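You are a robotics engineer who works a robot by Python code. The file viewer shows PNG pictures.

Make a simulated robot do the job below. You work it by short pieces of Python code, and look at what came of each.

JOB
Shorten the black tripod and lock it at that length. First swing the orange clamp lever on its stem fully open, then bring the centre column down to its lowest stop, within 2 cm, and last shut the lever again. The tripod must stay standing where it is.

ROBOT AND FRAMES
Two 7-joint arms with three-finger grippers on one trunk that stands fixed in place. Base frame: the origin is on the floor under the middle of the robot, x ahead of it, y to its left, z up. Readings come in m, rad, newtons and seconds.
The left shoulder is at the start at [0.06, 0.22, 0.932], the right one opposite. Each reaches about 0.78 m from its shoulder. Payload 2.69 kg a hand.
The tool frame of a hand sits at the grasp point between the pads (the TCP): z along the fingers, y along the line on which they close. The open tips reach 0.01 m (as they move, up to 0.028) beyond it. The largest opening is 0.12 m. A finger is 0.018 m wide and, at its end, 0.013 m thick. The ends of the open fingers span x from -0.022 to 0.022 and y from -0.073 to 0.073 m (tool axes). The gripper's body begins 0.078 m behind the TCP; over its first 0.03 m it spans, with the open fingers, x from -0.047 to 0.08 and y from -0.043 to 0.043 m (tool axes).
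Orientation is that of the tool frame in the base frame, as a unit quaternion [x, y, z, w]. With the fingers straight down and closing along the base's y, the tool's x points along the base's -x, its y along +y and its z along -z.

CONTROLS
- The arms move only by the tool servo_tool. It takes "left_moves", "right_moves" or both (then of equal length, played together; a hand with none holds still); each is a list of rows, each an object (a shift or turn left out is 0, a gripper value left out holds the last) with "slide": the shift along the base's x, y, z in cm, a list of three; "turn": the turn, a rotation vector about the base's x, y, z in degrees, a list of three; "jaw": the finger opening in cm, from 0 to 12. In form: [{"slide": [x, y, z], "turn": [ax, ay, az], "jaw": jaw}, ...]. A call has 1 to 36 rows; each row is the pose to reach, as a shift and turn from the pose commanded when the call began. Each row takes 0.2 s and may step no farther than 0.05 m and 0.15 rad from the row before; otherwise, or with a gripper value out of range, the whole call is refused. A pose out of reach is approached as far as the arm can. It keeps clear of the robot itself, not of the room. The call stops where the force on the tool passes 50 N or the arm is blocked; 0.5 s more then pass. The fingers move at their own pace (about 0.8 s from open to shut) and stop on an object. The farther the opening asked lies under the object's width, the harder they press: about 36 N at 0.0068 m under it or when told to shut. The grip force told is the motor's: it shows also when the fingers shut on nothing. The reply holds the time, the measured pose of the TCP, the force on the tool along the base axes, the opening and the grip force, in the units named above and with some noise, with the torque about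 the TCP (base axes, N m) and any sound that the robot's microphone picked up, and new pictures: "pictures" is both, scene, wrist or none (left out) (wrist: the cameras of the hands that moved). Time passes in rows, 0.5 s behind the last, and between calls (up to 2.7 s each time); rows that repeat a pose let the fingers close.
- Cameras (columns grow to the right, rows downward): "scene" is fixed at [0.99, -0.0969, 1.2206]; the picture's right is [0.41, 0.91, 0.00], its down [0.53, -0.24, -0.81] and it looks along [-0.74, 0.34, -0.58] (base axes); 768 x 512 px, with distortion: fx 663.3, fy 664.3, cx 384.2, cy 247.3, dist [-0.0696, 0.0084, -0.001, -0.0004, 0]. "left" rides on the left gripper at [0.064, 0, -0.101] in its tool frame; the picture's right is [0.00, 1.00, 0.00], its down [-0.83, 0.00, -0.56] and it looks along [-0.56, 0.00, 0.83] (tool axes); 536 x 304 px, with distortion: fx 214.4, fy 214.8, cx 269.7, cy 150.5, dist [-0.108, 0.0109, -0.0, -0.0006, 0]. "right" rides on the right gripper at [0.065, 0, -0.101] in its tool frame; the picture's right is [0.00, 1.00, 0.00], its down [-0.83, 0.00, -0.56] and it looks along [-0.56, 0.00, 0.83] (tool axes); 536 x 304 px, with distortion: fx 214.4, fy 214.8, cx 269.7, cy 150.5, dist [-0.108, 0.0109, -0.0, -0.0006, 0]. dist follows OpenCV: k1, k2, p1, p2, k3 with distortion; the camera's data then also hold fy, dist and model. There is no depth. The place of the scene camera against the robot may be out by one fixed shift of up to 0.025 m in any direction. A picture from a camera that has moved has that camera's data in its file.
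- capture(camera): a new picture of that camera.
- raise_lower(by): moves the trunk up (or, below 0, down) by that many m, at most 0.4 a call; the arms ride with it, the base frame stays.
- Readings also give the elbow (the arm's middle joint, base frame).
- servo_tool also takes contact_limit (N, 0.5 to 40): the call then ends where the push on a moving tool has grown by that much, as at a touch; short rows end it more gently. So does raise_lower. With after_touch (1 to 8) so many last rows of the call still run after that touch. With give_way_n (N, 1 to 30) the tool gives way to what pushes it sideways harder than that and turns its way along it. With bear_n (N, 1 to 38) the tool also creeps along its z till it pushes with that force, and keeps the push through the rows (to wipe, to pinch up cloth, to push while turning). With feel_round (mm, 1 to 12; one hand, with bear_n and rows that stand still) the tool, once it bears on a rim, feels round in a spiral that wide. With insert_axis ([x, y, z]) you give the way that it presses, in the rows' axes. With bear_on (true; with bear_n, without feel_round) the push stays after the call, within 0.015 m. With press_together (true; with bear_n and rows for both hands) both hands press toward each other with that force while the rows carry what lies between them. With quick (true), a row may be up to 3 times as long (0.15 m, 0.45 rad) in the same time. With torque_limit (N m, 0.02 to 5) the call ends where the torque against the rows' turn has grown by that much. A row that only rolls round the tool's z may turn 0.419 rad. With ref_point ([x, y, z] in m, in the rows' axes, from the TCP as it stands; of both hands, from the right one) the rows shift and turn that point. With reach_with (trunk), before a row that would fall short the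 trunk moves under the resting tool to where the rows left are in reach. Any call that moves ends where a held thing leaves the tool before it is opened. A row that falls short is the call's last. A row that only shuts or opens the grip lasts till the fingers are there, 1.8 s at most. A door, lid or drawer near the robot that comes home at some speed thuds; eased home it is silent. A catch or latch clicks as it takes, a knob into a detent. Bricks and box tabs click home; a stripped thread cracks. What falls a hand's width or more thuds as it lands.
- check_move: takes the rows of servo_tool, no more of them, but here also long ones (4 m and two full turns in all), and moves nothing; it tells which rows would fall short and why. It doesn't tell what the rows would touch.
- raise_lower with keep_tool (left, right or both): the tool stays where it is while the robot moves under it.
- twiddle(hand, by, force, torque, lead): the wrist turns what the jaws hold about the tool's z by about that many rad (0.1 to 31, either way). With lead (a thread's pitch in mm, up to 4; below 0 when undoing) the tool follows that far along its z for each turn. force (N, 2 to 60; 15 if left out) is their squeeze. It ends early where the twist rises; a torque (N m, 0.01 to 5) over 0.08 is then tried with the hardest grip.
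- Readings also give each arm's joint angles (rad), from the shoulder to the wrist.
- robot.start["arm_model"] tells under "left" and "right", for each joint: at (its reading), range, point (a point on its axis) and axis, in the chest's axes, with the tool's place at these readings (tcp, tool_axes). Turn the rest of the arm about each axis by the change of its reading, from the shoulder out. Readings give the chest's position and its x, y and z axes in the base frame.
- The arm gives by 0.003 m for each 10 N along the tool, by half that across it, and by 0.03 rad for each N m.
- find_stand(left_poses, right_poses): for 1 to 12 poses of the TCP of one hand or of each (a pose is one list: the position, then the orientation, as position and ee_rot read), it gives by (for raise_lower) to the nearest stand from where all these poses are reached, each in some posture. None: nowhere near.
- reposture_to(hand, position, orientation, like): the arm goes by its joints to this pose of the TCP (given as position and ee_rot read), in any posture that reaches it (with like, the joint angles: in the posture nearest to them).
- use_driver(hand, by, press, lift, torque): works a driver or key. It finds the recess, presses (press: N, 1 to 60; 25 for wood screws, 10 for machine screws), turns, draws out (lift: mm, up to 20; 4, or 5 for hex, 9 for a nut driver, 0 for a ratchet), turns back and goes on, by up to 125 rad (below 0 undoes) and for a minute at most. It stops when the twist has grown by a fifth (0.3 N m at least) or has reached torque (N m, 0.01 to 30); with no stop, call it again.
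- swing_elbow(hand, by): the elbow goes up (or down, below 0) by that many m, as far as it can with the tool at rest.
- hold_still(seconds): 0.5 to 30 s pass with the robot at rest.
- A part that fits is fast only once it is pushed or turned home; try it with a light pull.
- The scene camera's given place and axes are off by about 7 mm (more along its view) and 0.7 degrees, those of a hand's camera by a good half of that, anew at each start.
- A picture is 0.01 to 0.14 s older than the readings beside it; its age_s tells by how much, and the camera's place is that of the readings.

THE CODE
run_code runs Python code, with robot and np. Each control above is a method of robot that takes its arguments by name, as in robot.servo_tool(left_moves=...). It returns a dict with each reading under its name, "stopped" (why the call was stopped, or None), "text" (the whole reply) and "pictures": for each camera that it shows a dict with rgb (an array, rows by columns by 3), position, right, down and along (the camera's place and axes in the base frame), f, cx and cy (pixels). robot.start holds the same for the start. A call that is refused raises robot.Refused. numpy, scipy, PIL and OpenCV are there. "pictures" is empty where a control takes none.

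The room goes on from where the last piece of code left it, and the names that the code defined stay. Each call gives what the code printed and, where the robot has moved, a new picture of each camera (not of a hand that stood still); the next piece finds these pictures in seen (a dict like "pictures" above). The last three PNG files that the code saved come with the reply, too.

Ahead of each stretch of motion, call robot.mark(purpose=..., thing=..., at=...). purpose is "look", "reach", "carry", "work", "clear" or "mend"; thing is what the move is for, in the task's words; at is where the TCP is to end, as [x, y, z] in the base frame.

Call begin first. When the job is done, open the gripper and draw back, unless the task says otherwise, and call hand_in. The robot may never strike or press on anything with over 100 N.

Request:
begin()

```text
The code runs in /workdir/runs/start0.
time_s: 0.0
left_position: [0.3929, 0.2921, 0.971]
left_ee_rot: [-0.001, 1.0, 0.0, 0.001]
left_contact_force: [-0.4, -0.6, -0.3]
left_torque: [0.0, 0.0, -0.02]
left_width: 0.1201
left_grip_force: 0.0
left_joint angles: [2.96, 0.92, 1.283, 1.613, -1.033, -1.953, 0.726]
left_elbow: [0.1953, 0.4352, 1.0789]
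right_position: [0.4035, -0.0486, 0.9596]
right_ee_rot: [-0.001, 1.0, 0.0, 0.0]
right_contact_force: [-0.4, -0.2, -0.4]
right_torque: [-0.02, 0.03, 0.0]
right_width: 0.1201
right_grip_force: 0.0
right_joint angles: [2.96, 0.269, 1.227, 1.452, -0.752, -1.627, 1.056]
right_elbow: [0.2542, -0.273, 1.145]
trunk travel left (down, up): [-0.304, 0.133]
chest position: [0.0422, 0.0004, 0.9422]
chest axes: [[0.8637, 0.0003, -0.504], [-0.0004, 1.0, 0.0], [0.504, 0.0002, 0.8637]]
at 0 s; pictures: scene, right, left
```

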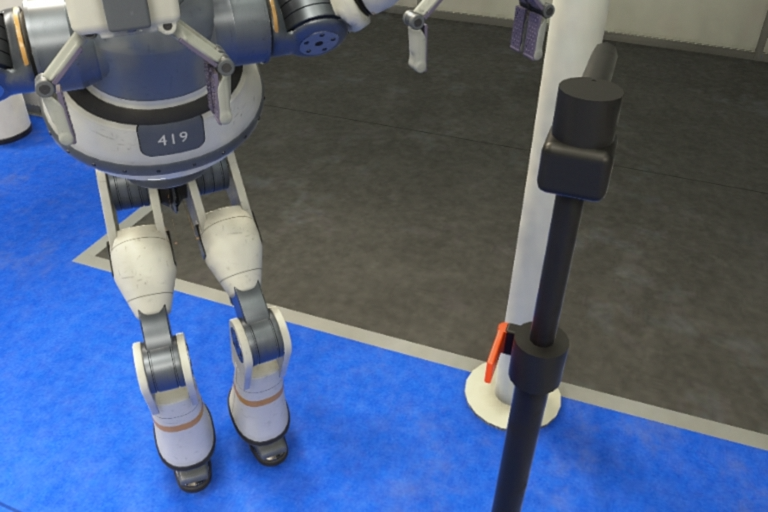

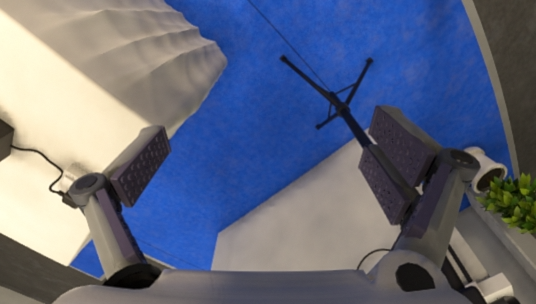

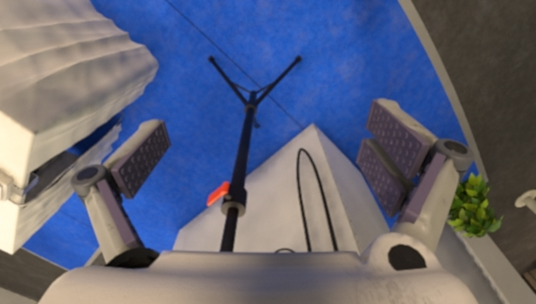

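```python
import numpy as np, cv2
from PIL import Image
S=robot.start
print(S.keys())
for k,p in S['pictures'].items():
    print(k,{a:(b if a!='rgb' else b.shape) for a,b in p.items()})
print(S['arm_model'])
def crop(p,x0,y0,x1,y1,s,name):
    im=Image.fromarray(np.asarray(p['rgb']).astype(np.uint8)).crop((x0,y0,x1,y1)).resize(((x1-x0)*s,(y1-y0)*s),Image.BICUBIC)
    im.save(name)
crop(S['pictures']['scene'],450,280,610,440,6,'a.png')
crop(S['pictures']['scene'],500,20,680,230,5,'b.png')
crop(S['pictures']['left'],180,40,320,260,5,'c.png')
```

```text
dict_keys(['stopped', 'text', 'time_s', 'left_position', 'left_ee_rot', 'left_contact_force', 'left_torque', 'left_width', 'left_grip_force', 'left_joint angles', 'left_elbow', 'right_position', 'right_ee_rot', 'right_contact_force', 'right_torque', 'right_width', 'right_grip_force', 'right_joint angles', 'right_elbow', 'trunk travel left (down, up)', 'chest position', 'chest axes', 'pictures', 'arm_model'])
scene {'position': array([ 0.99  , -0.0969,  1.2206]), 'right': array([0.4135, 0.9105, 0.    ]), 'down': array([ 0.5283, -0.2399, -0.8144]), 'along': array([-0.7416,  0.3367, -0.5803]), 'f': 663.3, 'cx': 384.2, 'cy': 247.3, 'fy': 664.3, 'dist': array([-0.0696,  0.0084, -0.001 , -0.0004,  0.    ]), 'model': 'radial', 'age_s': 0.073, 'rgb': (512, 768, 3)}
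right {'position': array([ 0.3384, -0.0489,  1.062 ]), 'right': array([-0.007 ,  1.    , -0.0012]), 'down': array([0.8299, 0.0065, 0.5578]), 'along': array([ 0.5578,  0.003 , -0.83  ]), 'f': 214.4, 'cx': 269.7, 'cy': 150.5, 'fy': 214.8, 'dist': array([-0.108 ,  0.0109, -0.    , -0.0006,  0.    ]), 'model': 'radial', 'age_s': 0.038, 'rgb': (304, 536, 3)}
left {'position': array([0.3292, 0.2922, 1.0721]), 'right': array([3.1e-03, 1.0e+00, 7.0e-04]), 'down': array([ 0.8304, -0.0029,  0.557 ]), 'along': array([ 0.557 , -0.0011, -0.8304]), 'f': 214.4, 'cx': 269.7, 'cy': 150.5, 'fy': 214.8, 'dist': array([-0.108 ,  0.0109, -0.    , -0.0006,  0.    ]), 'model': 'radial', 'age_s': 0.051, 'rgb': (304, 536, 3)}
{'left': {'at': [2.96008, 0.91961, 1.28334, 1.61321, -1.03254, -1.95337, 0.72518], 'range': [[-1.15192, 2.96706], [-0.40143, 2.56563], [-2.56563, 2.56563], [0.03491, 2.51327], [-2.86234, 2.86234], [-2.00713, 2.00713], [-3.00197, 3.00197]], 'point': [[0.02, 0.1542, 0.0], [0.02, 0.2202, 0.0], [0.0296, 0.2897, 0.0521], [0.0637, 0.4354, 0.1934], [0.1027, 0.4043, 0.269], [0.1779, 0.292, 0.392], [0.2057, 0.292, 0.3445]], 'axis': [[0.0, -1.0, 0.0], [-0.9836, 0.0, 0.1806], [-0.1095, -0.7953, -0.5962], [0.9025, 0.1719, -0.395], [-0.4116, 0.6145, -0.673], [-0.5717, -0.7492, -0.3344], [-0.5047, -0.0002, 0.8633]], 'slides': [False, False, False, False, False, False, False], 'tcp': [0.2892, 0.292, 0.2017], 'tool_axes': [[-0.8633, -0.0013, -0.5047], [-0.0013, 1.0, -0.0005], [0.5047, 0.0002, -0.8633]]}, 'right': {'at': [2.96008, 0.26808, 1.22662, 1.45142, -0.75259, -1.62682, 1.0568], 'range': [[-1.15192, 2.96706], [-0.40143, 2.56563], [-2.56563, 2.56563], [0.03491, 2.51327], [-2.86234, 2.86234], [-2.00713, 2.00713], [-3.00197, 3.00197]], 'point': [[0.02, -0.1542, 0.0], [0.02, -0.2202, 0.0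], [0.0352, -0.2434, 0.0829], [0.0814, -0.2716, 0.2814], [0.119, -0.2073, 0.3329], [0.1912, -0.0484, 0.387], [0.219, -0.0484, 0.3395]], 'axis': [[0.0, -1.0, 0.0], [0.9836, 0.0, -0.1806], [0.1741, -0.2648, 0.9484], [-0.9097, 0.3254, 0.2579], [0.395, 0.8697, 0.296], [0.7515, -0.4912, 0.4404], [0.5055, -0.0002, -0.8628]], 'slides': [False, False, False, False, False, False, False], 'tcp': [0.3026, -0.0484, 0.1968], 'tool_axes': [[-0.8628, -0.0005, -0.5055], [-0.0003, 1.0, -0.0005], [0.5055, -0.0002, -0.8628]]}}
at 0 s; pictures: a.png, b.png, c.png
```

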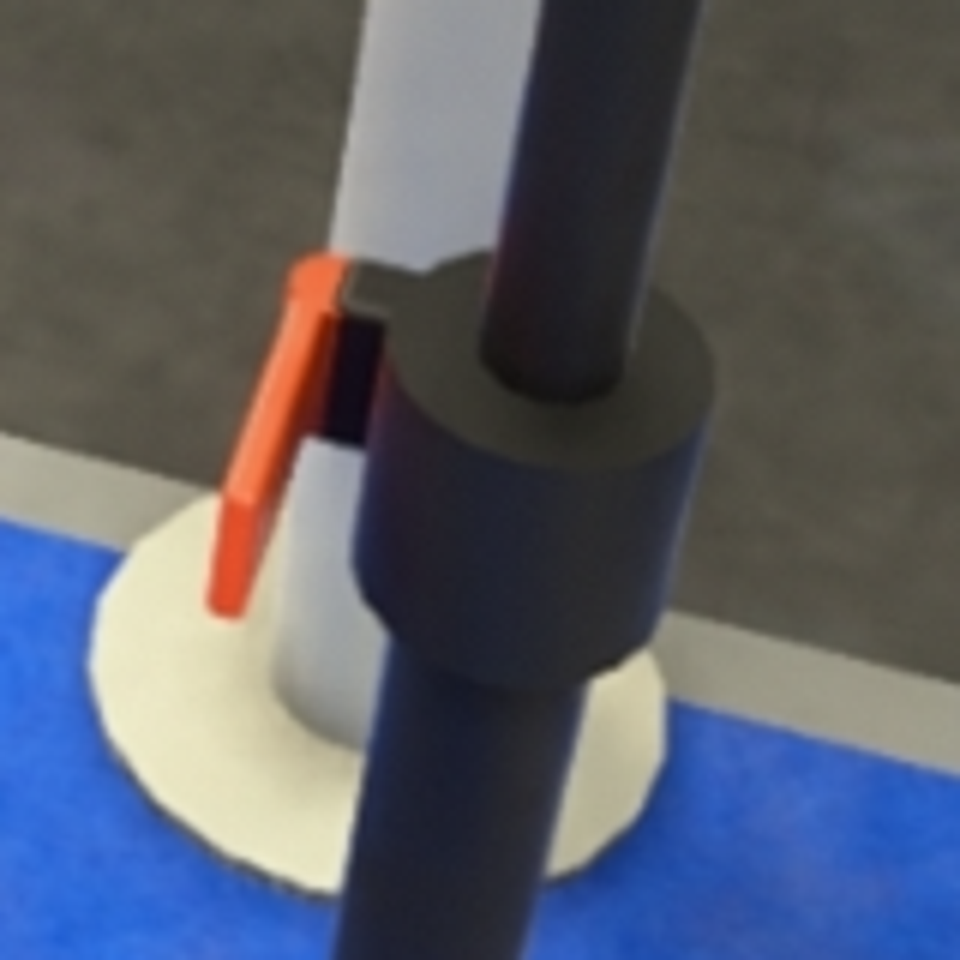

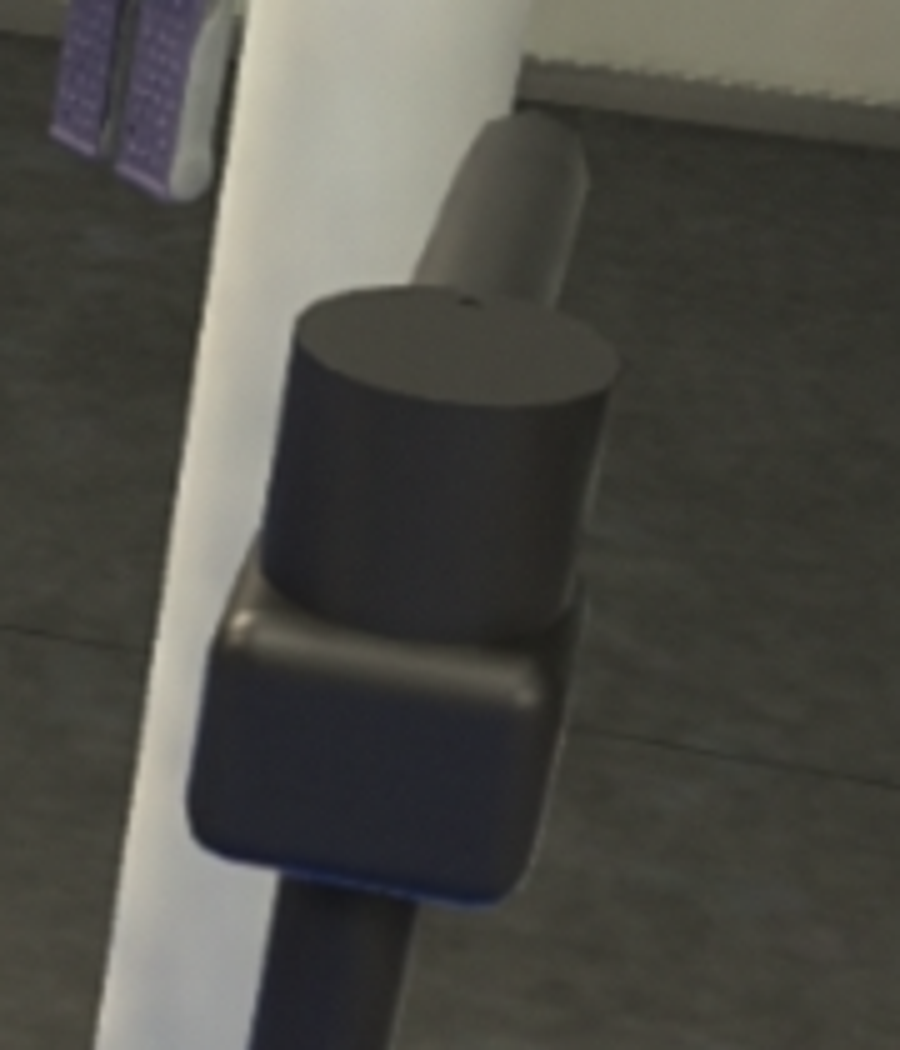

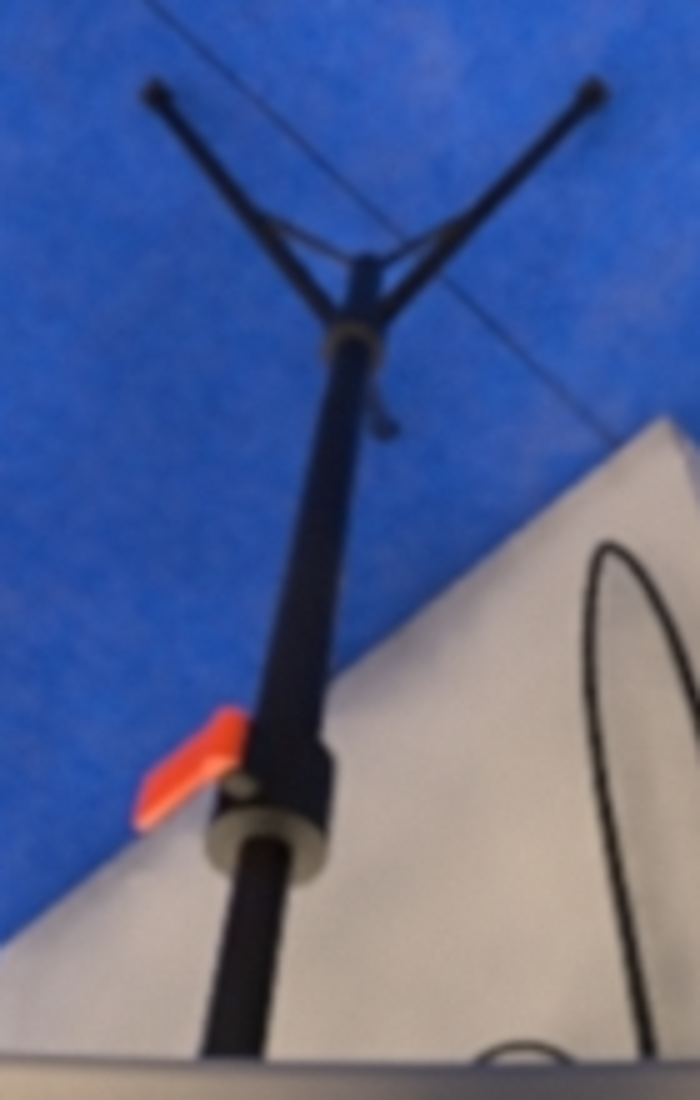

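```python
from scipy.spatial.transform import Rotation as Rot
from scipy.optimize import least_squares
np.set_printoptions(precision=4,suppress=True)
def K(p): return np.array([[p['f'],0,p['cx']],[0,p['fy'],p['cy']],[0,0,1]])
def ray(p,u,v):
    x=cv2.undistortPointsIter(np.array([[[u,v]]],float),K(p),np.array(p['dist'],float),None,None,(3,100,1e-10))[0,0]
    d=x[0]*np.array(p['right'])+x[1]*np.array(p['down'])+np.array(p['along'])
    return np.array(p['position']),d/np.linalg.norm(d)
def proj(p,X):
    X=np.atleast_2d(X)-np.array(p['position'])
    c=np.stack([X@np.array(p['right']),X@np.array(p['down']),X@np.array(p['along'])],1)
    uv,_=cv2.projectPoints(c,np.zeros(3),np.zeros(3),K(p),np.array(p['dist'],float))
    return uv[:,0]
def tri(*rs):
    A=np.zeros((3,3));b=np.zeros(3)
    for o,d in rs:
        M=np.eye(3)-np.outer(d,d);A+=M;b+=M@o
    X=np.linalg.solve(A,b)
    return X,[round(float(np.linalg.norm(np.cross(X-o,d))),4) for o,d in rs]
def atz(r,z):
    o,d=r;return o+d*(z-o[2])/d[2]
P=S['pictures'];sc,L,R=P['scene'],P['left'],P['right']
a=lambda x,y:(450+x/6-.5,280+y/6-.5)
b=lambda x,y:(500+x/5-.5,20+y/5-.5)
c=lambda x,y:(180+x/5-.5,40+y/5-.5)
print('collar top',tri(ray(sc,*a(553,358)),ray(L,*c(266,848))))
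print('lever tip top',tri(ray(sc,*a(237,497)),ray(L,*c(142,829))))
print('lever tip bot',tri(ray(sc,*a(226,614)),ray(L,*c(142,785))))
print('pivot top',tri(ray(sc,*a(320,272)),ray(L,*c(228,762))))
for q in [(156,95),(593,93),(385,428)]:
    print('foot',atz(ray(L,*c(*q)),0.01))
for q in [(283,59),(369,61),(318,126)]:
    print('footR',atz(ray(R,*q),0.01))
crop(R,260,40,460,260,5,'a.png')
crop(L,195,170,260,230,14,'b.png')
```

```text
collar top (array([0.6447, 0.2203, 0.7996]), [0.0011, 0.0011])
lever tip top (array([0.6434, 0.1684, 0.7906]), [0.0036, 0.0036])
lever tip bot (array([0.6446, 0.1652, 0.7675]), [0.0011, 0.0011])
pivot top (array([0.6061, 0.2069, 0.791 ]), [0.0037, 0.0037])
foot [0.5167 0.013  0.01  ]
foot [0.5188 0.4263 0.01  ]
foot [0.8724 0.2182 0.01  ]
footR [0.531  0.0135 0.01  ]
footR [0.527  0.4264 0.01  ]
footR [0.8805 0.2207 0.01  ]
at 0 s; pictures: a.png, b.png
```

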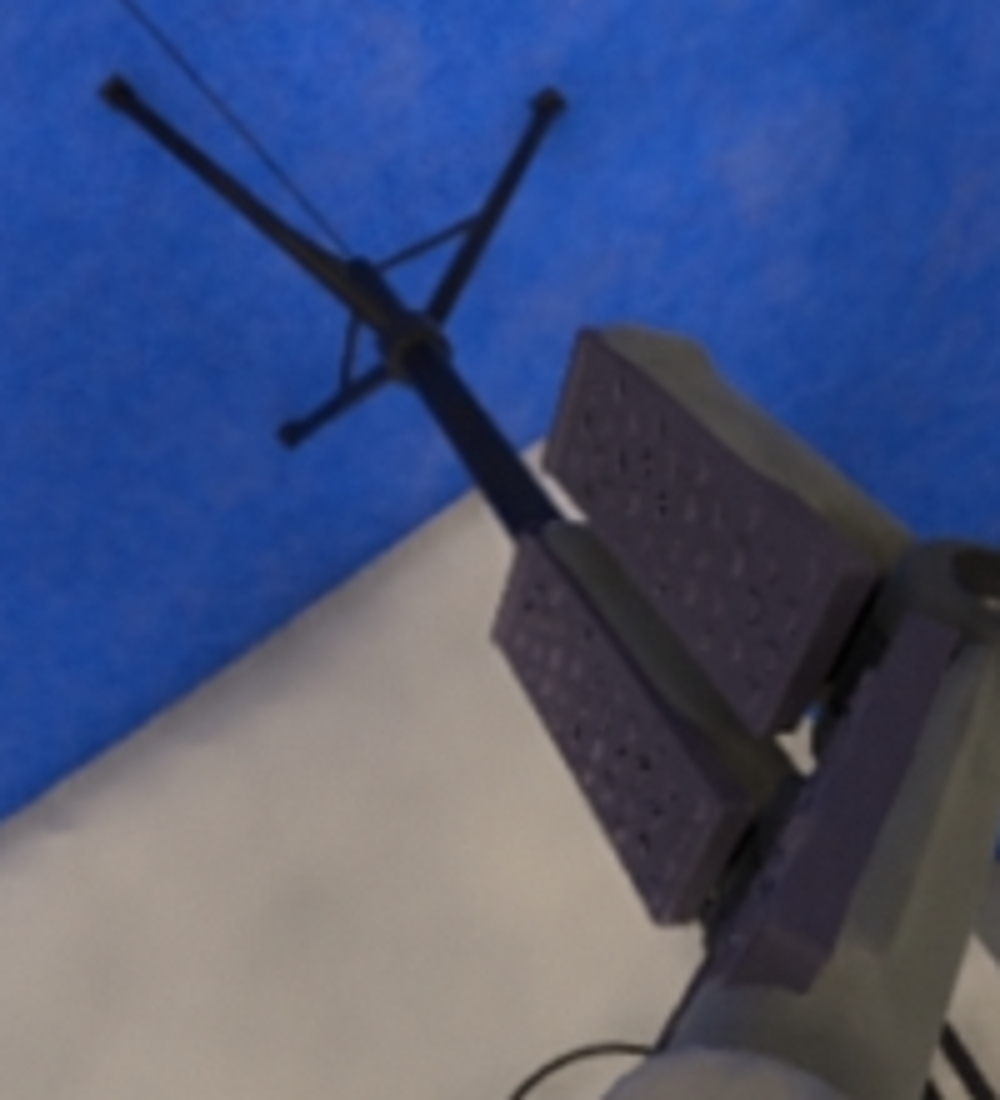

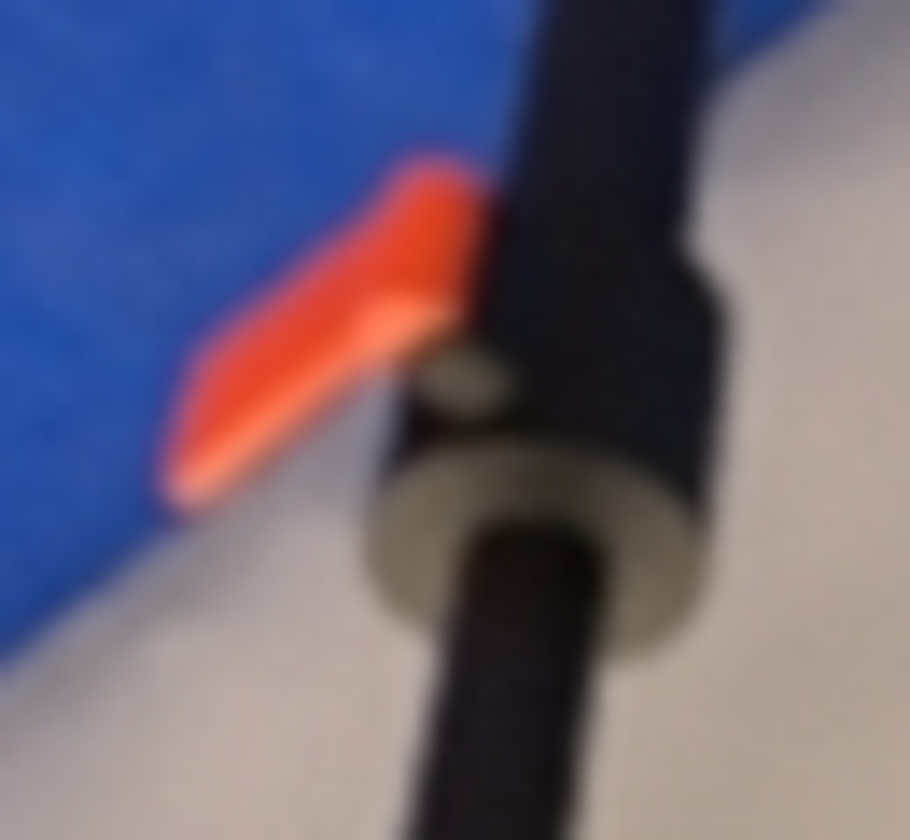

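```python
def avg(cam,n=6):
    ps=[robot.capture(camera=cam)['pictures'][cam] for i in range(n)]
    p=dict(ps[-1]);p['rgb']=np.mean([q['rgb'].astype(float) for q in ps],0)
    for k in ['position','right','down','along']: p[k]=np.mean([q[k] for q in ps],0)
    return p
sc0=avg('scene',4);L0=avg('left',4)
def cropg(p,x0,y0,x1,y1,s,name,g=0.6,lines=None):
    A=(255*(np.asarray(p['rgb'])/255.)**g).astype(np.uint8)
    im=np.array(Image.fromarray(A).crop((x0,y0,x1,y1)).resize(((x1-x0)*s,(y1-y0)*s),Image.BICUBIC))
    if lines:
        for l in lines:
            uv=(proj(p,np.array(l,float))+.5-[x0,y0])*s
            cv2.polylines(im,[uv.round().astype(np.int32)],False,(0,255,0),1,cv2.LINE_AA)
    Image.fromarray(im).save(name)
def circ(c,r,z): 
    t=np.linspace(0,2*np.pi,40);return np.stack([c[0]+r*np.cos(t),c[1]+r*np.sin(t),z+0*t],1)
C=np.array([0.6447,0.2203])
def onaxis(r,C):
    o,d=r;t=((C-o[:2])@d[:2])/(d[:2]@d[:2]);return o+t*d
print('head top',onaxis(ray(sc,*b(457,345)),C))
print('collar top',onaxis(ray(sc,*a(553,358)),C))
for n,q in dict(tip=(237,497),piv=(320,272),tipL=(222,495),tipR=(252,500),lugL=(345,300),lugR=(385,315),lugB=(420,272)).items():
    print(n,atz(ray(sc,*a(*q)),0.789))
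cropg(sc0,450,280,610,440,6,'a.png',lines=[circ(C,.027,.7996),circ(C,.027,.755),circ(C,.011,.7996)])
cropg(sc0,500,20,680,230,5,'b.png',lines=[circ(C,.023,1.03)])
```

```text
head top [0.6453 0.221  1.0416]
collar top [0.644  0.2196 0.7991]
tip [0.6408 0.1658 0.789 ]
piv [0.6033 0.2046 0.789 ]
tipL [0.6395 0.164  0.789 ]
tipR [0.6423 0.1675 0.789 ]
lugL [0.6106 0.2046 0.789 ]
lugR [0.6162 0.2085 0.789 ]
lugB [0.61   0.2193 0.789 ]
at 0 s; pictures: a.png, b.png
```

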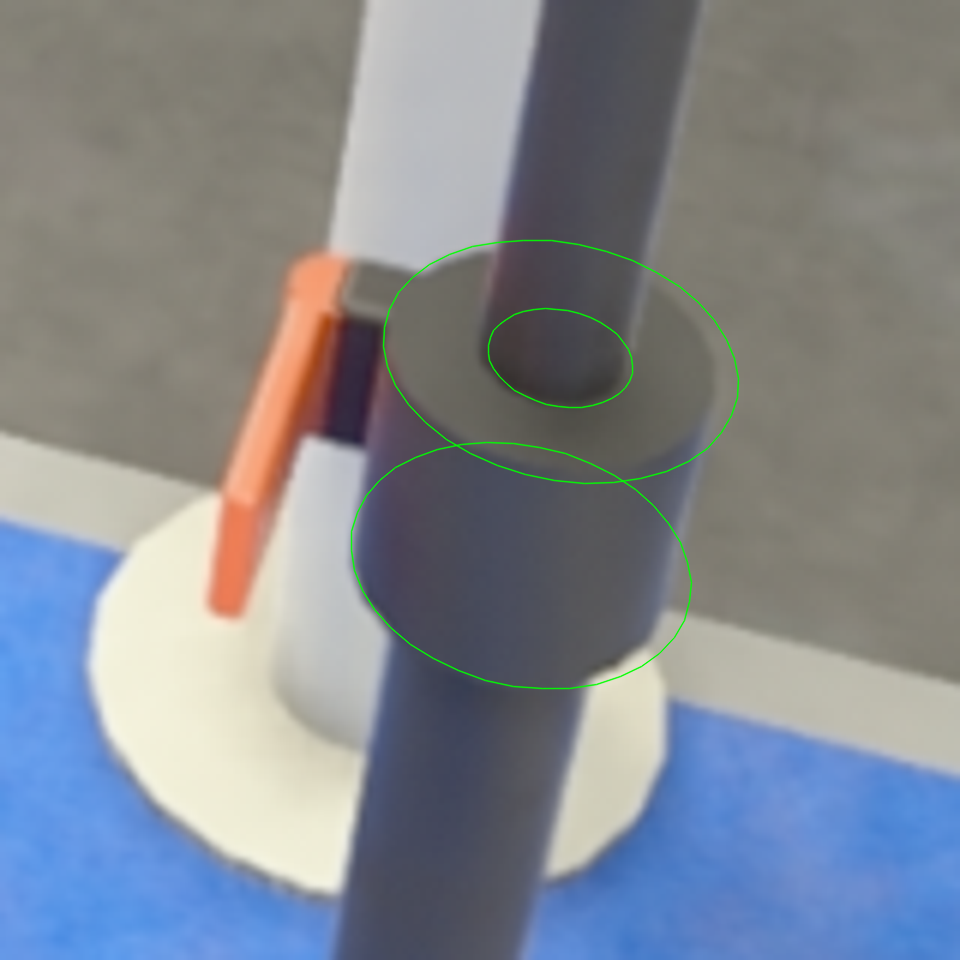

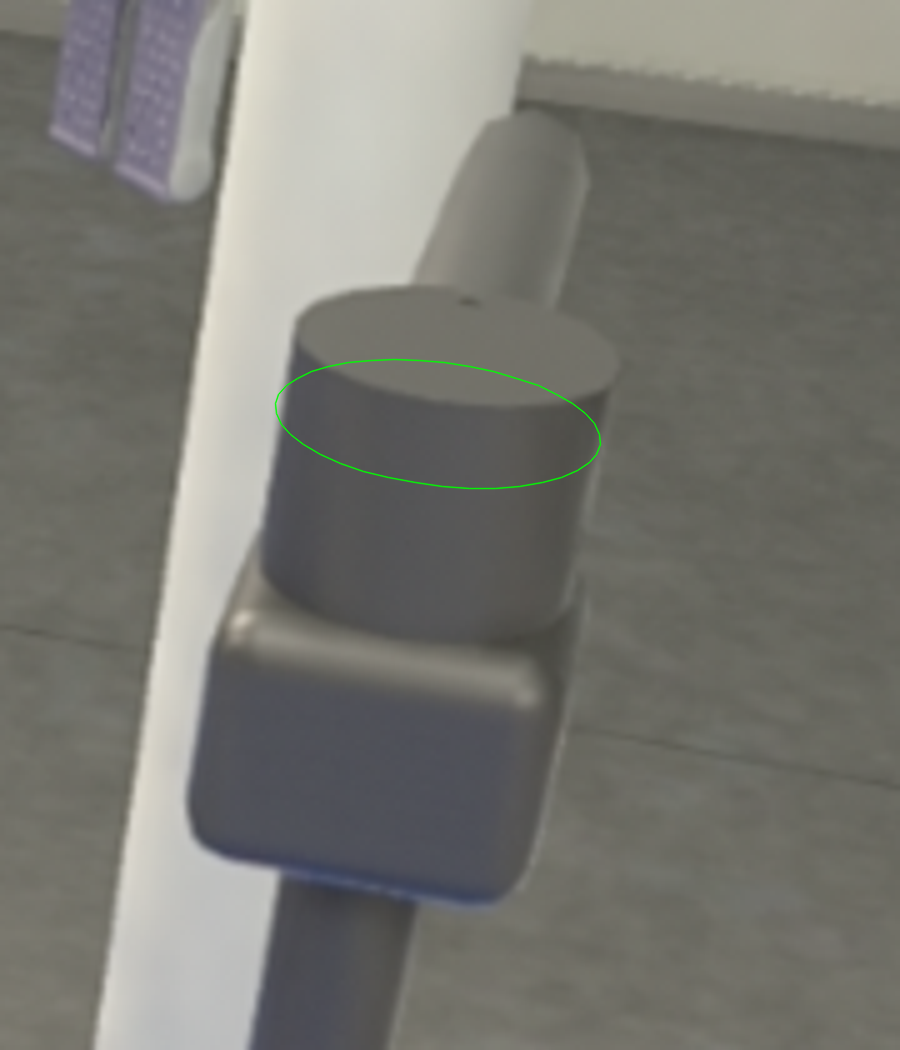

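```python
def ori(psi,p):
    psi,p=np.radians([psi,p])
    z=np.array([np.cos(p)*np.cos(psi),np.cos(p)*np.sin(psi),np.sin(p)]);y=np.array([-np.sin(psi),np.cos(psi),0])
    return Rot.from_matrix(np.stack([np.cross(y,z),y,z],1))
def pose(X,R): return list(map(float,X))+list(map(float,R.as_quat()))
Lp=[pose([.64,.223,.985],ori(-46,17)),pose([.64,.223,.82],ori(-46,17))]
print(robot.find_stand(left_poses=Lp))
for psi in [60,70,75,80,90,100]:
    Rr=ori(psi,0);M=Rr.as_matrix()
    X=np.array([.643,.167,.777])+M[:,1]*0.012-M[:,2]*0.012
    r=robot.find_stand(right_poses=[pose(X,Rr)])
    r2=robot.find_stand(left_poses=Lp,right_poses=[pose(X,Rr)]*2)
    print(psi,X,r['text'] if r else r,'|',r2['text'] if r2 else r2)
```

```text
{'stopped': None, 'text': 'by: -0.1', 'by': -0.1, 'pictures': {}}
60 [0.6266 0.1626 0.777 ] by: -0.2 | by: -0.2
70 [0.6276 0.1598 0.777 ] by: -0.2 | by: -0.2
75 [0.6283 0.1585 0.777 ] by: -0.3 | by: -0.2
80 [0.6291 0.1573 0.777 ] by: -0.3 | by: -0.2
90 [0.631 0.155 0.777] by: None | by: None
100 [0.6333 0.1531 0.777 ] by: None | by: None
at 0 s; pictures: scene
```

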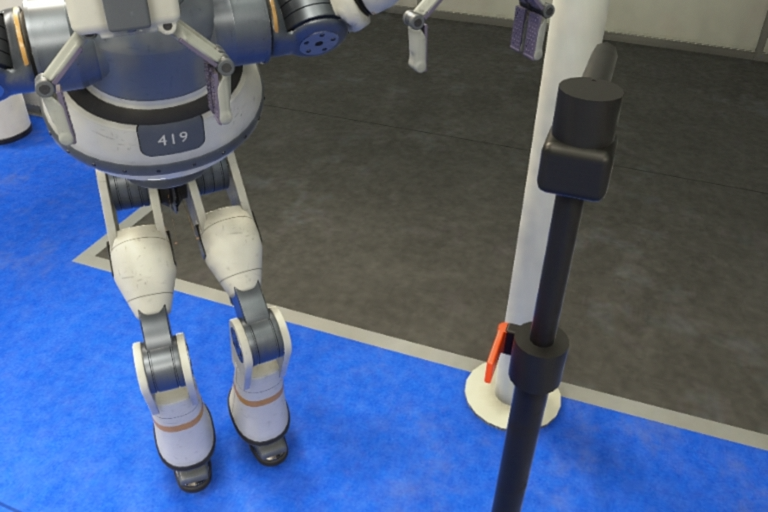

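```python
AM=S['arm_model']
def fk(hand,q,cp,ca):
    m=AM[hand];T=np.eye(4);pts=[]
    for i in range(7):
        p=np.array(m['point'][i]);ax=np.array(m['axis'][i]);ax/=np.linalg.norm(ax)
        pts.append(T[:3,:3]@p+T[:3,3])
        Ri=Rot.from_rotvec(ax*(q[i]-m['at'][i])).as_matrix()
        Ti=np.eye(4);Ti[:3,:3]=Ri;Ti[:3,3]=p-Ri@p
        T=T@Ti
    X=T[:3,:3]@np.array(m['tcp'])+T[:3,3];M=T[:3,:3]@np.array(m['tool_axes']).T
    A=np.array(ca).T
    return A@X+cp,A@M,np.array(pts)@A.T+cp
cp0=np.array(S['chest position']);ca0=np.array(S['chest axes'])
for h in ['left','right']:
    X,M,pts=fk(h,S[h+'_joint angles'],cp0,ca0);print(X,M,pts)
    print(np.linalg.norm(pts[3]-pts[1]),np.linalg.norm(pts[5]-pts[3]),np.linalg.norm(X-pts[5]))
def ik(h,X,R,q0,cp,ca,w=0.003):
    rg=np.array(AM[h]['range']);q0=np.clip(q0,rg[:,0]+1e-3,rg[:,1]-1e-3)
    def f(q):
        x,M,_=fk(h,q,cp,ca)
        return np.r_[x-X,0.2*(Rot.from_matrix(M)*R.inv()).as_rotvec(),w*(q-q0)]
    s=least_squares(f,q0,bounds=(rg[:,0],rg[:,1]))
    return s.x,np.linalg.norm(s.fun[:6])
from scipy.spatial.transform import Slerp
def follow(h,X0,R0,X1,R1,q,cp,ca,n=12):
    sl=Slerp([0,1],Rot.concatenate([R0,R1]));em=0
    for t in np.linspace(0,1,n+1)[1:]:
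        q,e=ik(h,X0+(X1-X0)*t,sl(t),q,cp,ca);em=max(em,e)
    return q,e,em
for dz in [-.1,-.15,-.2]:
    cp=cp0+[0,0,dz]
    q,e,em=follow('left',np.array(S['left_position'])+[0,0,dz],Rot.from_quat(S['left_ee_rot']),np.array([.64,.223,.985]),ori(-46,17),np.array(S['left_joint angles']),cp,ca0)
    print(dz,'L',q,round(e,4),round(em,4),fk('left',q,cp,ca0)[2][[3,5]].ravel())
    for psi in [60,70,80]:
        q,e,em=follow('right',np.array(S['right_position'])+[0,0,dz],Rot.from_quat(S['right_ee_rot']),np.array([.628,.159,.777]),ori(psi,0),np.array(S['right_joint angles']),cp,ca0)
        print(dz,'R',psi,q,round(e,4),round(em,4),fk('right',q,cp,ca0)[2][[3,5]].ravel())
```

```text
[0.3937 0.2927 0.9705] [[-1.     -0.0033  0.0011]
 [-0.0032  1.     -0.    ]
 [-0.0011  0.     -1.    ]] [[0.0594 0.1546 0.9321]
 [0.0594 0.2206 0.9321]
 [0.0939 0.2901 0.9723]
 [0.1945 0.4359 1.0771]
 [0.2663 0.4049 1.1227]
 [0.3934 0.2928 1.191 ]
 [0.3935 0.2927 1.136 ]]
0.2926141891963917 0.2702747072107239 0.22045741942957706
[ 0.4026 -0.048   0.9597] [[-1.     -0.0018  0.001 ]
 [-0.0018  1.      0.0005]
 [-0.001   0.0004 -1.    ]] [[ 0.0595 -0.1538  0.9321]
 [ 0.0596 -0.2198  0.9321]
 [ 0.1145 -0.2431  0.996 ]
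 [ 0.2544 -0.2714  1.1442]
 [ 0.3128 -0.2071  1.1697]
 [ 0.4024 -0.0481  1.1801]
 [ 0.4024 -0.0481  1.1251]]
0.29257084229112845 0.27022805234362696 0.2204216232622524
-0.1 L [ 1.8503  0.8863  2.309   1.3743 -0.6349 -0.4546 -1.0515] 0.0001 0.0001 [0.2582 0.4331 0.8012 0.4935 0.3746 0.9206]
-0.1 R 60 [ 1.9455  0.1728  1.6301  1.1697 -2.7869  0.0596  1.0634] 0.0 0.0001 [ 0.3481 -0.2419  0.7892  0.5178 -0.0319  0.7771]
-0.1 R 70 [ 2.2263  0.0523  1.0329  0.9407 -2.0963  0.5503  0.8848] 0.0001 0.0001 [ 0.3511 -0.2106  0.8548  0.5526 -0.0481  0.777 ]
-0.1 R 80 [ 1.8356 -0.1126  2.268   0.4994 -0.8242 -0.9137 -1.4688] 0.0003 0.0003 [ 0.3413 -0.1654  0.775   0.5893 -0.0581  0.7771]
-0.15 L [ 2.0279  0.8649  2.221   1.2951 -0.6866 -0.4862 -0.9258] 0.0001 0.0001 [0.2661 0.4277 0.7845 0.4935 0.3746 0.9206]
-0.15 R 60 [ 2.1043  0.1819  1.5429  1.1926 -2.5624  0.043   1.0059] 0.0 0.0001 [ 0.3511 -0.2445  0.7828  0.5178 -0.0319  0.7771]
-0.15 R 70 [ 1.8241  0.0502  2.155   0.9694 -1.0688 -0.538  -1.0038] 0.0002 0.0002 [ 0.3449 -0.2107  0.7179  0.5525 -0.0481  0.7771]
-0.15 R 80 [ 1.9186 -0.0876  2.2347  0.5566 -0.8258 -0.8885 -1.3433] 0.0003 0.0003 [ 0.3461 -0.172   0.7476  0.5894 -0.0581  0.777 ]
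-0.2 L [ 2.1895  0.8112  2.1647  1.1748 -0.7431 -0.5484 -0.8236] 0.0001 0.0001 [0.2746 0.4157 0.7675 0.4935 0.3746 0.9206]
-0.2 R 60 [ 2.2895  0.1693  1.4095  1.1776 -2.2651  0.0739  0.9157] 0.0 0.0001 [ 0.3469 -0.2412  0.7829  0.5178 -0.0319  0.777 ]
-0.2 R 70 [ 1.9464  0.0544  2.1148  0.951  -1.0522 -0.5455 -0.8997] 0.0002 0.0002 [ 0.3505 -0.2113  0.7022  0.5525 -0.0481  0.777 ]
-0.2 R 80 [ 2.0285 -0.0972  2.2132  0.5191 -0.8078 -0.9022 -1.2622] 0.0003 0.0003 [ 0.3476 -0.1688  0.7288  0.5894 -0.0581  0.777 ]
at 0 s; pictures: none, as the robot has not moved
```

```python
cmd={h:[np.array(S[h+'_position']),Rot.from_quat(S[h+'_ee_rot'])] for h in ['left','right']}
def row(h,X,R,jaw=None):
    r={'slide':[float(v) for v in (np.array(X)-cmd[h][0])*100],'turn':[float(v) for v in np.degrees((R*cmd[h][1].inv()).as_rotvec())]}
    if jaw is not None: r['jaw']=float(jaw)
    return r
print(robot.check_move(left_moves=[row('left',[.56,.305,.95],ori(-46,17)),row('left',[.64,.223,.985],ori(-46,17)),row('left',[.64,.223,.82],ori(-46,17))])['text'])
for psi in [50,60,70,80]:
    print(psi,robot.check_move(right_moves=[row('right',[.6,.08,.777],ori(psi,0)),row('right',[.628,.159,.777],ori(psi,0))])['text'])
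```

```text
every row is in reach
50 every row is in reach
60 every row is in reach
70 every row is in reach
80 right hand would fall short: row 2 (row 2: the arm is stretched; short by 0.023 m and 0.0 rad; the last pose is in reach with the trunk moved by -0.05 m; with reach_with the robot looks for a place from which the rows are in reach)
at 0 s; pictures: scene
```

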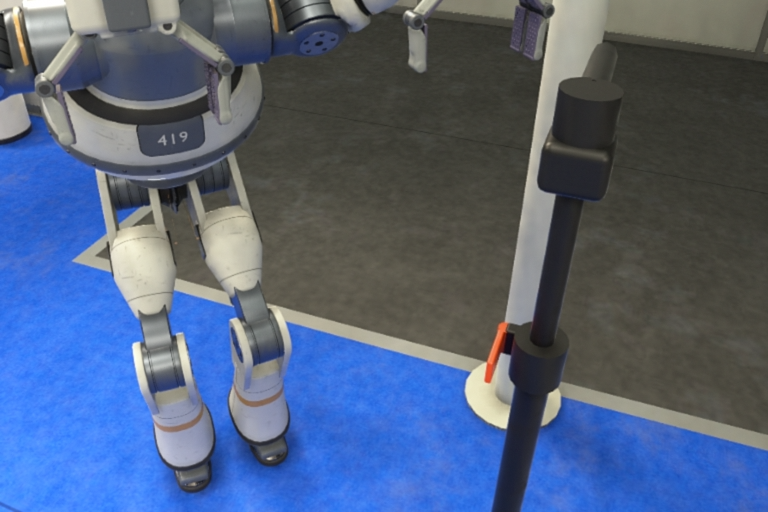

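```python
R0=avg('right',3)
cropg(R0,0,0,268,304,4,'a.png',g=1.6);cropg(L0,0,0,268,304,4,'b.png',g=1.6)
print(atz(ray(R,226,62),0),atz(ray(L,157,65),0))
print(tri(ray(R,226,62),ray(L,157,65)))
print(tri(ray(R,150,122),ray(L,33,135)))
print('cab',atz(ray(L,313,124),0))
```

```text
[ 0.547  -0.2566  0.    ] [ 0.5387 -0.2642  0.    ]
(array([ 0.5379, -0.2514,  0.0255]), [0.0041, 0.0041])
(array([ 0.5425, -0.3021,  0.6669]), [0.0081, 0.0081])
cab [0.871  0.5336 0.    ]
at 0 s; pictures: a.png, b.png
```

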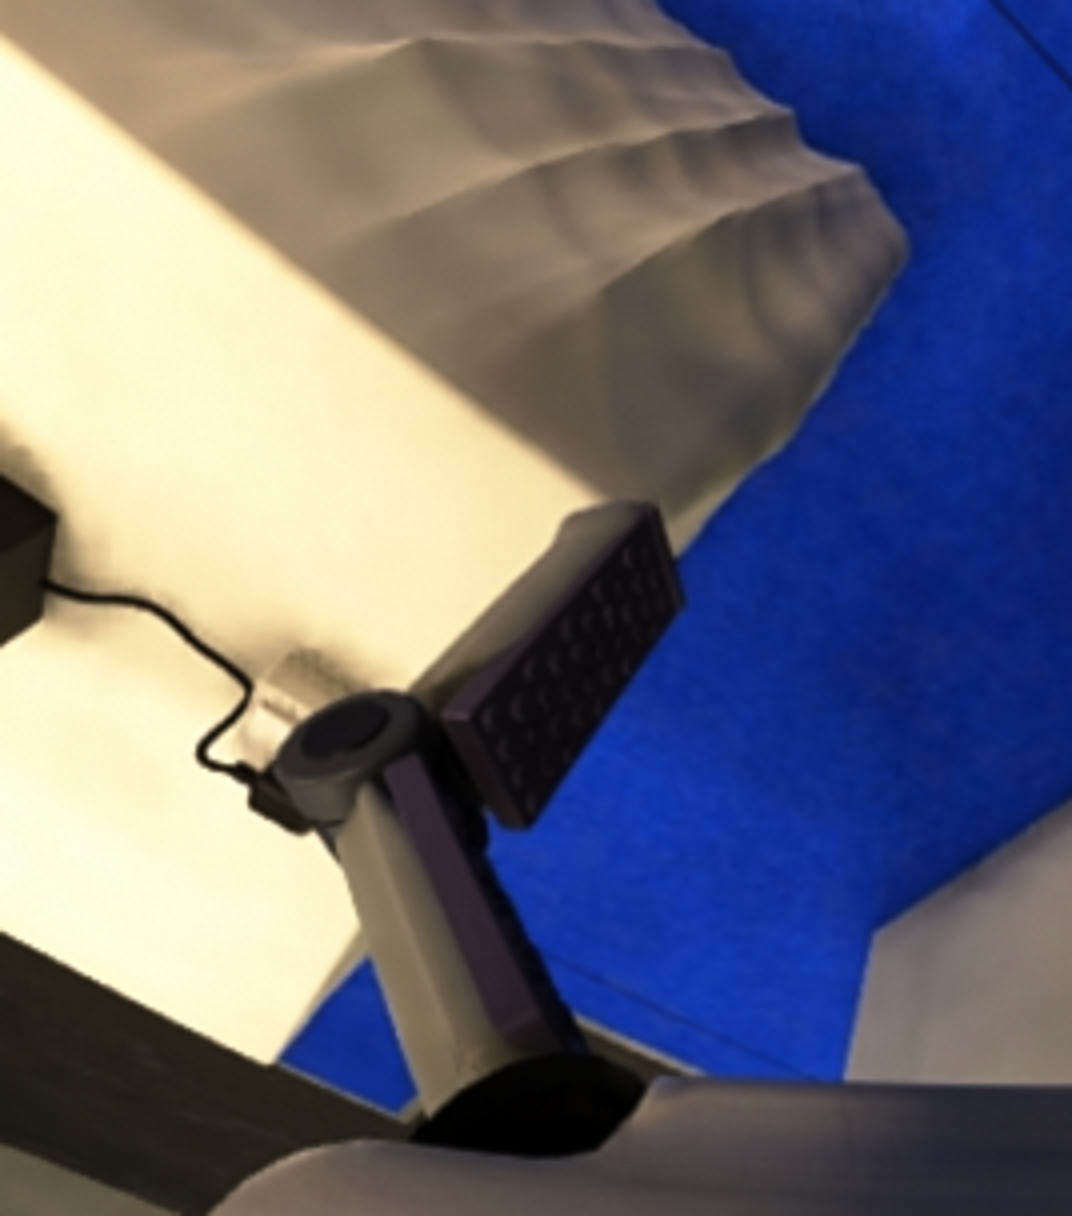

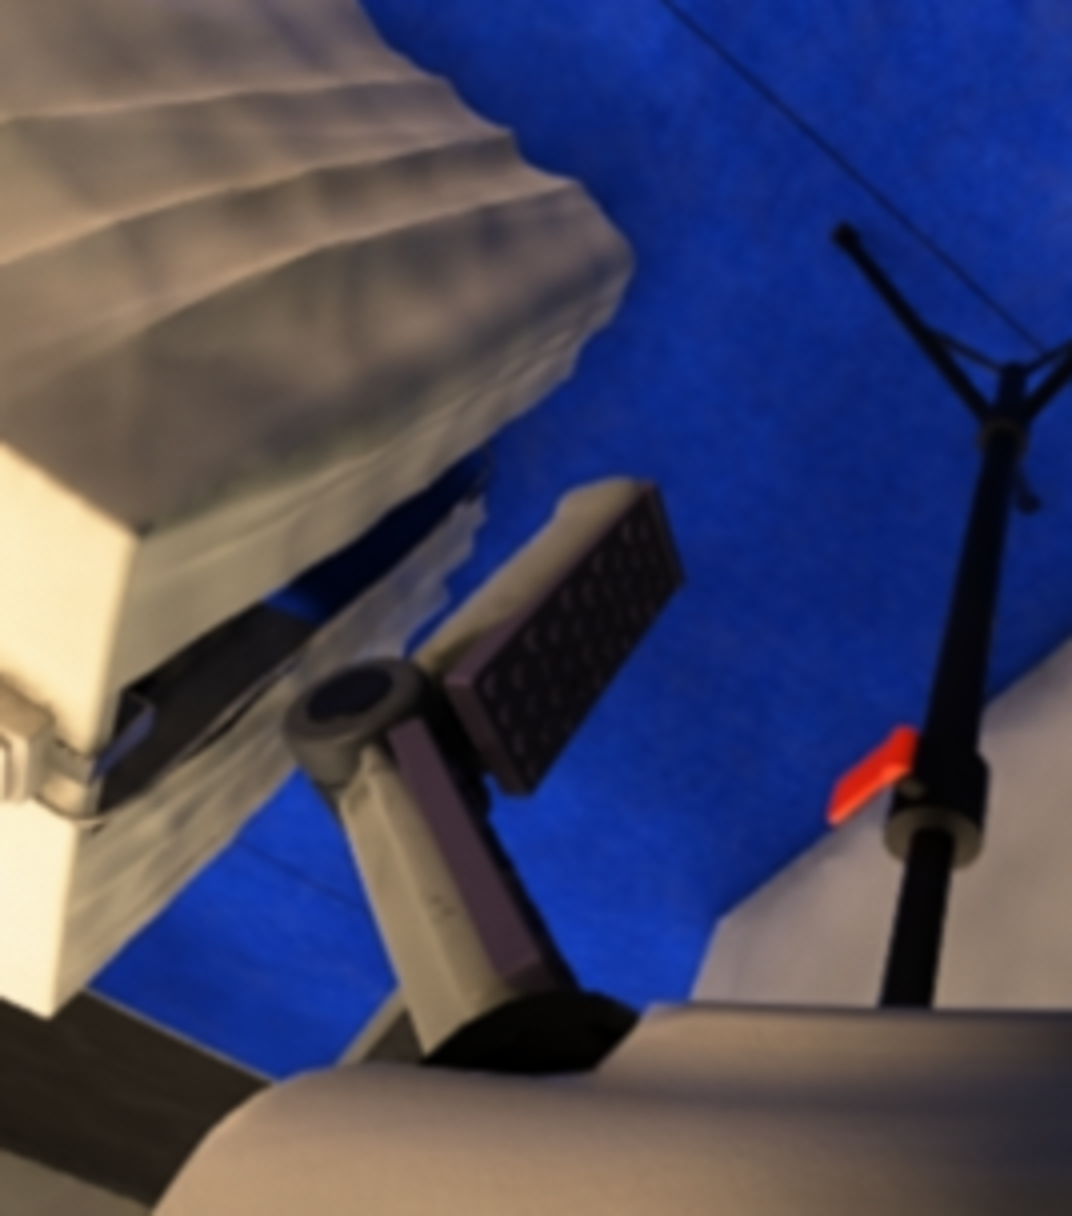

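```python
print('table edge',atz(ray(R,0,9),0.71),atz(ray(R,150,124),0.71))
def show(r):
    print(r['text'])
robot.mark(purpose='reach',thing='tripod centre column (its head) and orange clamp lever',at=[0.64,0.223,0.985])
r=robot.raise_lower(by=-0.14);show(r)
```

```text
table edge [ 0.2975 -0.4941  0.71  ] [ 0.5165 -0.2743  0.71  ]
time_s: 2.2
left_position: [0.4083, 0.2926, 0.8102]
left_ee_rot: [-0.002, 1.0, 0.0, -0.031]
left_contact_force: [0.7, 0.3, 0.2]
left_torque: [0.04, 0.0, -0.03]
left_width: 0.1201
left_grip_force: 0.1
left_joint angles: [2.96, 0.97, 1.44, 1.682, -1.063, -2.011, 0.801]
left_elbow: [0.2358, 0.4455, 0.9127]
right_position: [0.4046, -0.049, 0.8215]
right_ee_rot: [0.0, 1.0, 0.001, 0.004]
right_contact_force: [-0.3, 0.1, 0.4]
right_torque: [0.01, 0.0, 0.01]
right_width: 0.1201
right_grip_force: 0.1
right_joint angles: [2.958, 0.346, 1.513, 1.576, -0.911, -1.74, 1.271]
right_elbow: [0.302, -0.2919, 0.9755]
trunk travel left (down, up): [-0.164, 0.273]
chest position: [0.0698, 0.0005, 0.8088]
chest axes: [[0.7733, 0.0, -0.634], [0.0, 1.0, 0.0], [0.634, 0.0, 0.7733]]
the left hand was carried 0.015 m aside
at 2 s; pictures: scene, right, left
```

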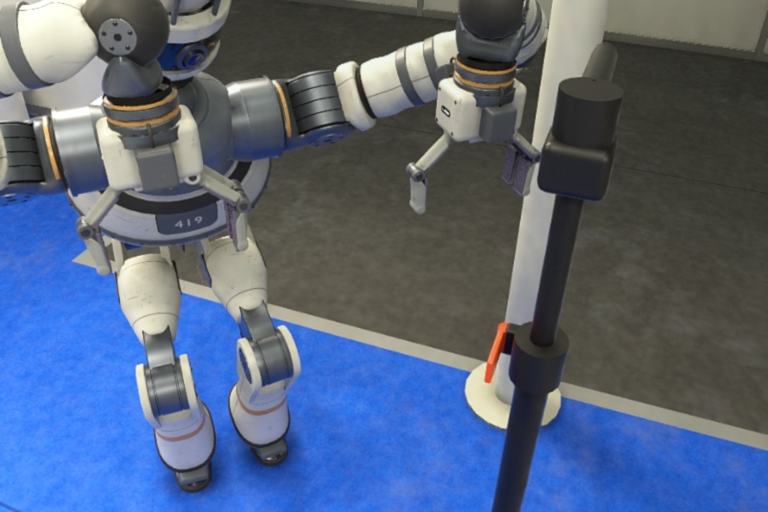

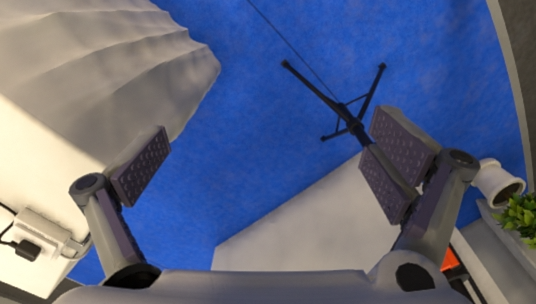

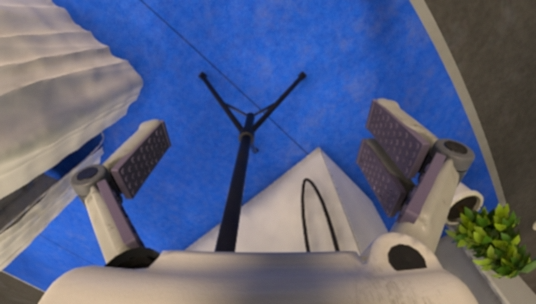

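```python
views=[('L',L0),('R',R0),('L',seen['left']),('R',seen['right'])]
def sync(r,hs=('left','right')):
    for h in hs: cmd[h]=[np.array(r[h+'_position']),Rot.from_quat(r[h+'_ee_rot'])]
sync(r)
def ease(n,k=0.6):
    t=np.linspace(0,1,n+1)[1:];return (1-k)*t+k*(3*t**2-2*t**3)
def line(h,X1,R1,n,j0=None,j1=None):
    X0,R0_=cmd[h];sl=Slerp([0,1],Rot.concatenate([R0_,R1]))
    return [(X0+(np.array(X1)-X0)*t,sl(min(t,1)),j1 if j0 is None else j0+(j1-j0)*t) for t in ease(n)]
def go(left=None,right=None,check=False,**kw):
    args={}
    if left: args['left_moves']=[row('left',*p) for p in left]
    if right: args['right_moves']=[row('right',*p) for p in right]
    if check: return robot.check_move(**args)['text']
    r=robot.servo_tool(**args,**kw)
    for h,pp in (('left',left),('right',right)):
        if pp:
            if r['stopped']: sync(r,[h])
            else: cmd[h]=[np.array(pp[-1][0]),pp[-1][1]]
    return r
lp=line('left',[.535,.332,.938],ori(-46,17),19,None,9)
rp=line('right',[.612,.080,.777],ori(80,0),19,None,3.5)
t=go(lp,rp,check=True);print(t)
if t.startswith('every'):
    robot.mark(purpose='reach',thing='tripod centre column (its head) and orange clamp lever',at=[.535,.332,.938])
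    r=go(lp,rp);show(r)
```

```text
every row is in reach
time_s: 6.6
left_position: [0.5361, 0.3326, 0.9351]
left_ee_rot: [0.234, 0.549, -0.313, 0.739]
left_contact_force: [-0.7, 0.0, 0.6]
left_torque: [0.03, 0.01, -0.04]
left_width: 0.09
left_grip_force: 0.0
left_joint angles: [2.388, 1.515, 1.693, 1.714, 0.201, -0.579, -1.566]
left_elbow: [0.1289, 0.5119, 0.8061]
right_position: [0.6092, 0.0803, 0.7758]
right_ee_rot: [-0.456, 0.544, 0.452, 0.54]
right_contact_force: [0.2, 0.3, -0.7]
right_torque: [0.06, -0.02, 0.03]
right_width: 0.0346
right_grip_force: 0.1
right_joint angles: [1.866, 0.297, 2.241, 1.218, -0.958, -0.77, -1.065]
right_elbow: [0.3551, -0.2859, 0.7055]
left joints allow a turn about the tool's z of: [1.396, -4.538]
right joints allow a turn about the tool's z of: [5.061, -1.92]
trunk travel left (down, up): [-0.164, 0.273]
chest position: [0.0697, 0.0005, 0.8087]
chest axes: [[0.7734, 0.0, -0.6339], [0.0, 1.0, 0.0], [0.6339, 0.0, 0.7734]]
at 7 s; pictures: scene, right, left
```

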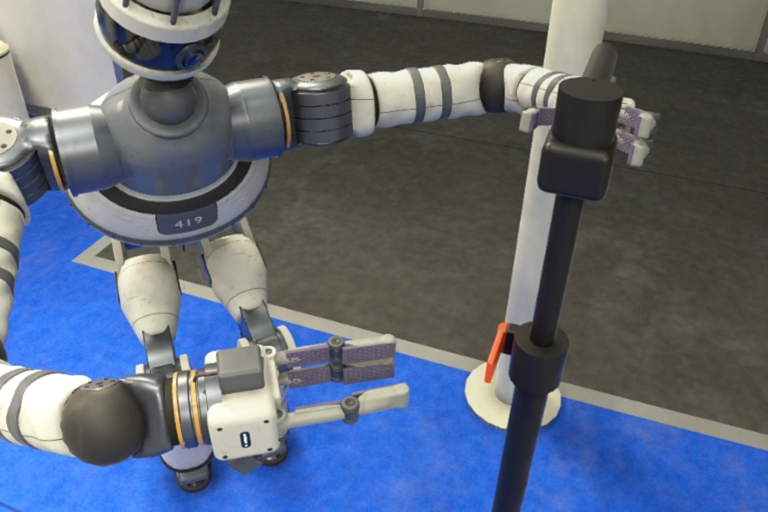

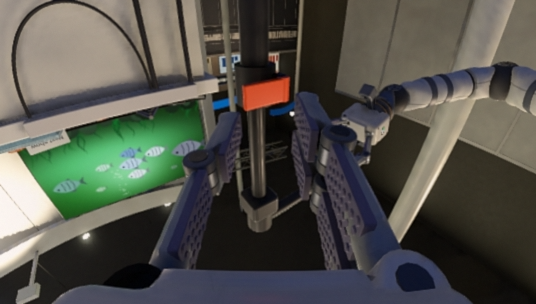

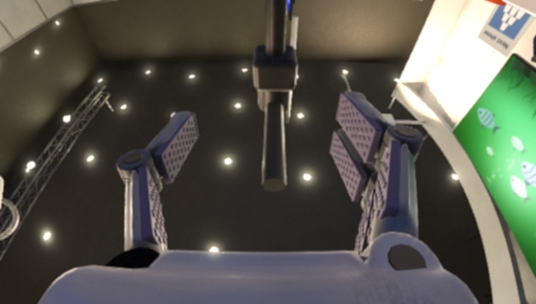

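```python
L1=avg('left',4);R1=avg('right',4);sc1=avg('scene',3)
cropg(L1,225,0,325,200,6,'a.png',g=0.55)
cropg(R1,220,50,330,240,6,'b.png',g=0.55)
cropg(R1,225,55,305,125,12,'c.png',g=0.7)
print(L1['position'],R1['position'])
```

```text
[0.4822 0.3882 0.846 ] [ 0.591  -0.0207  0.7123]
at 7 s; pictures: a.png, b.png, c.png
```

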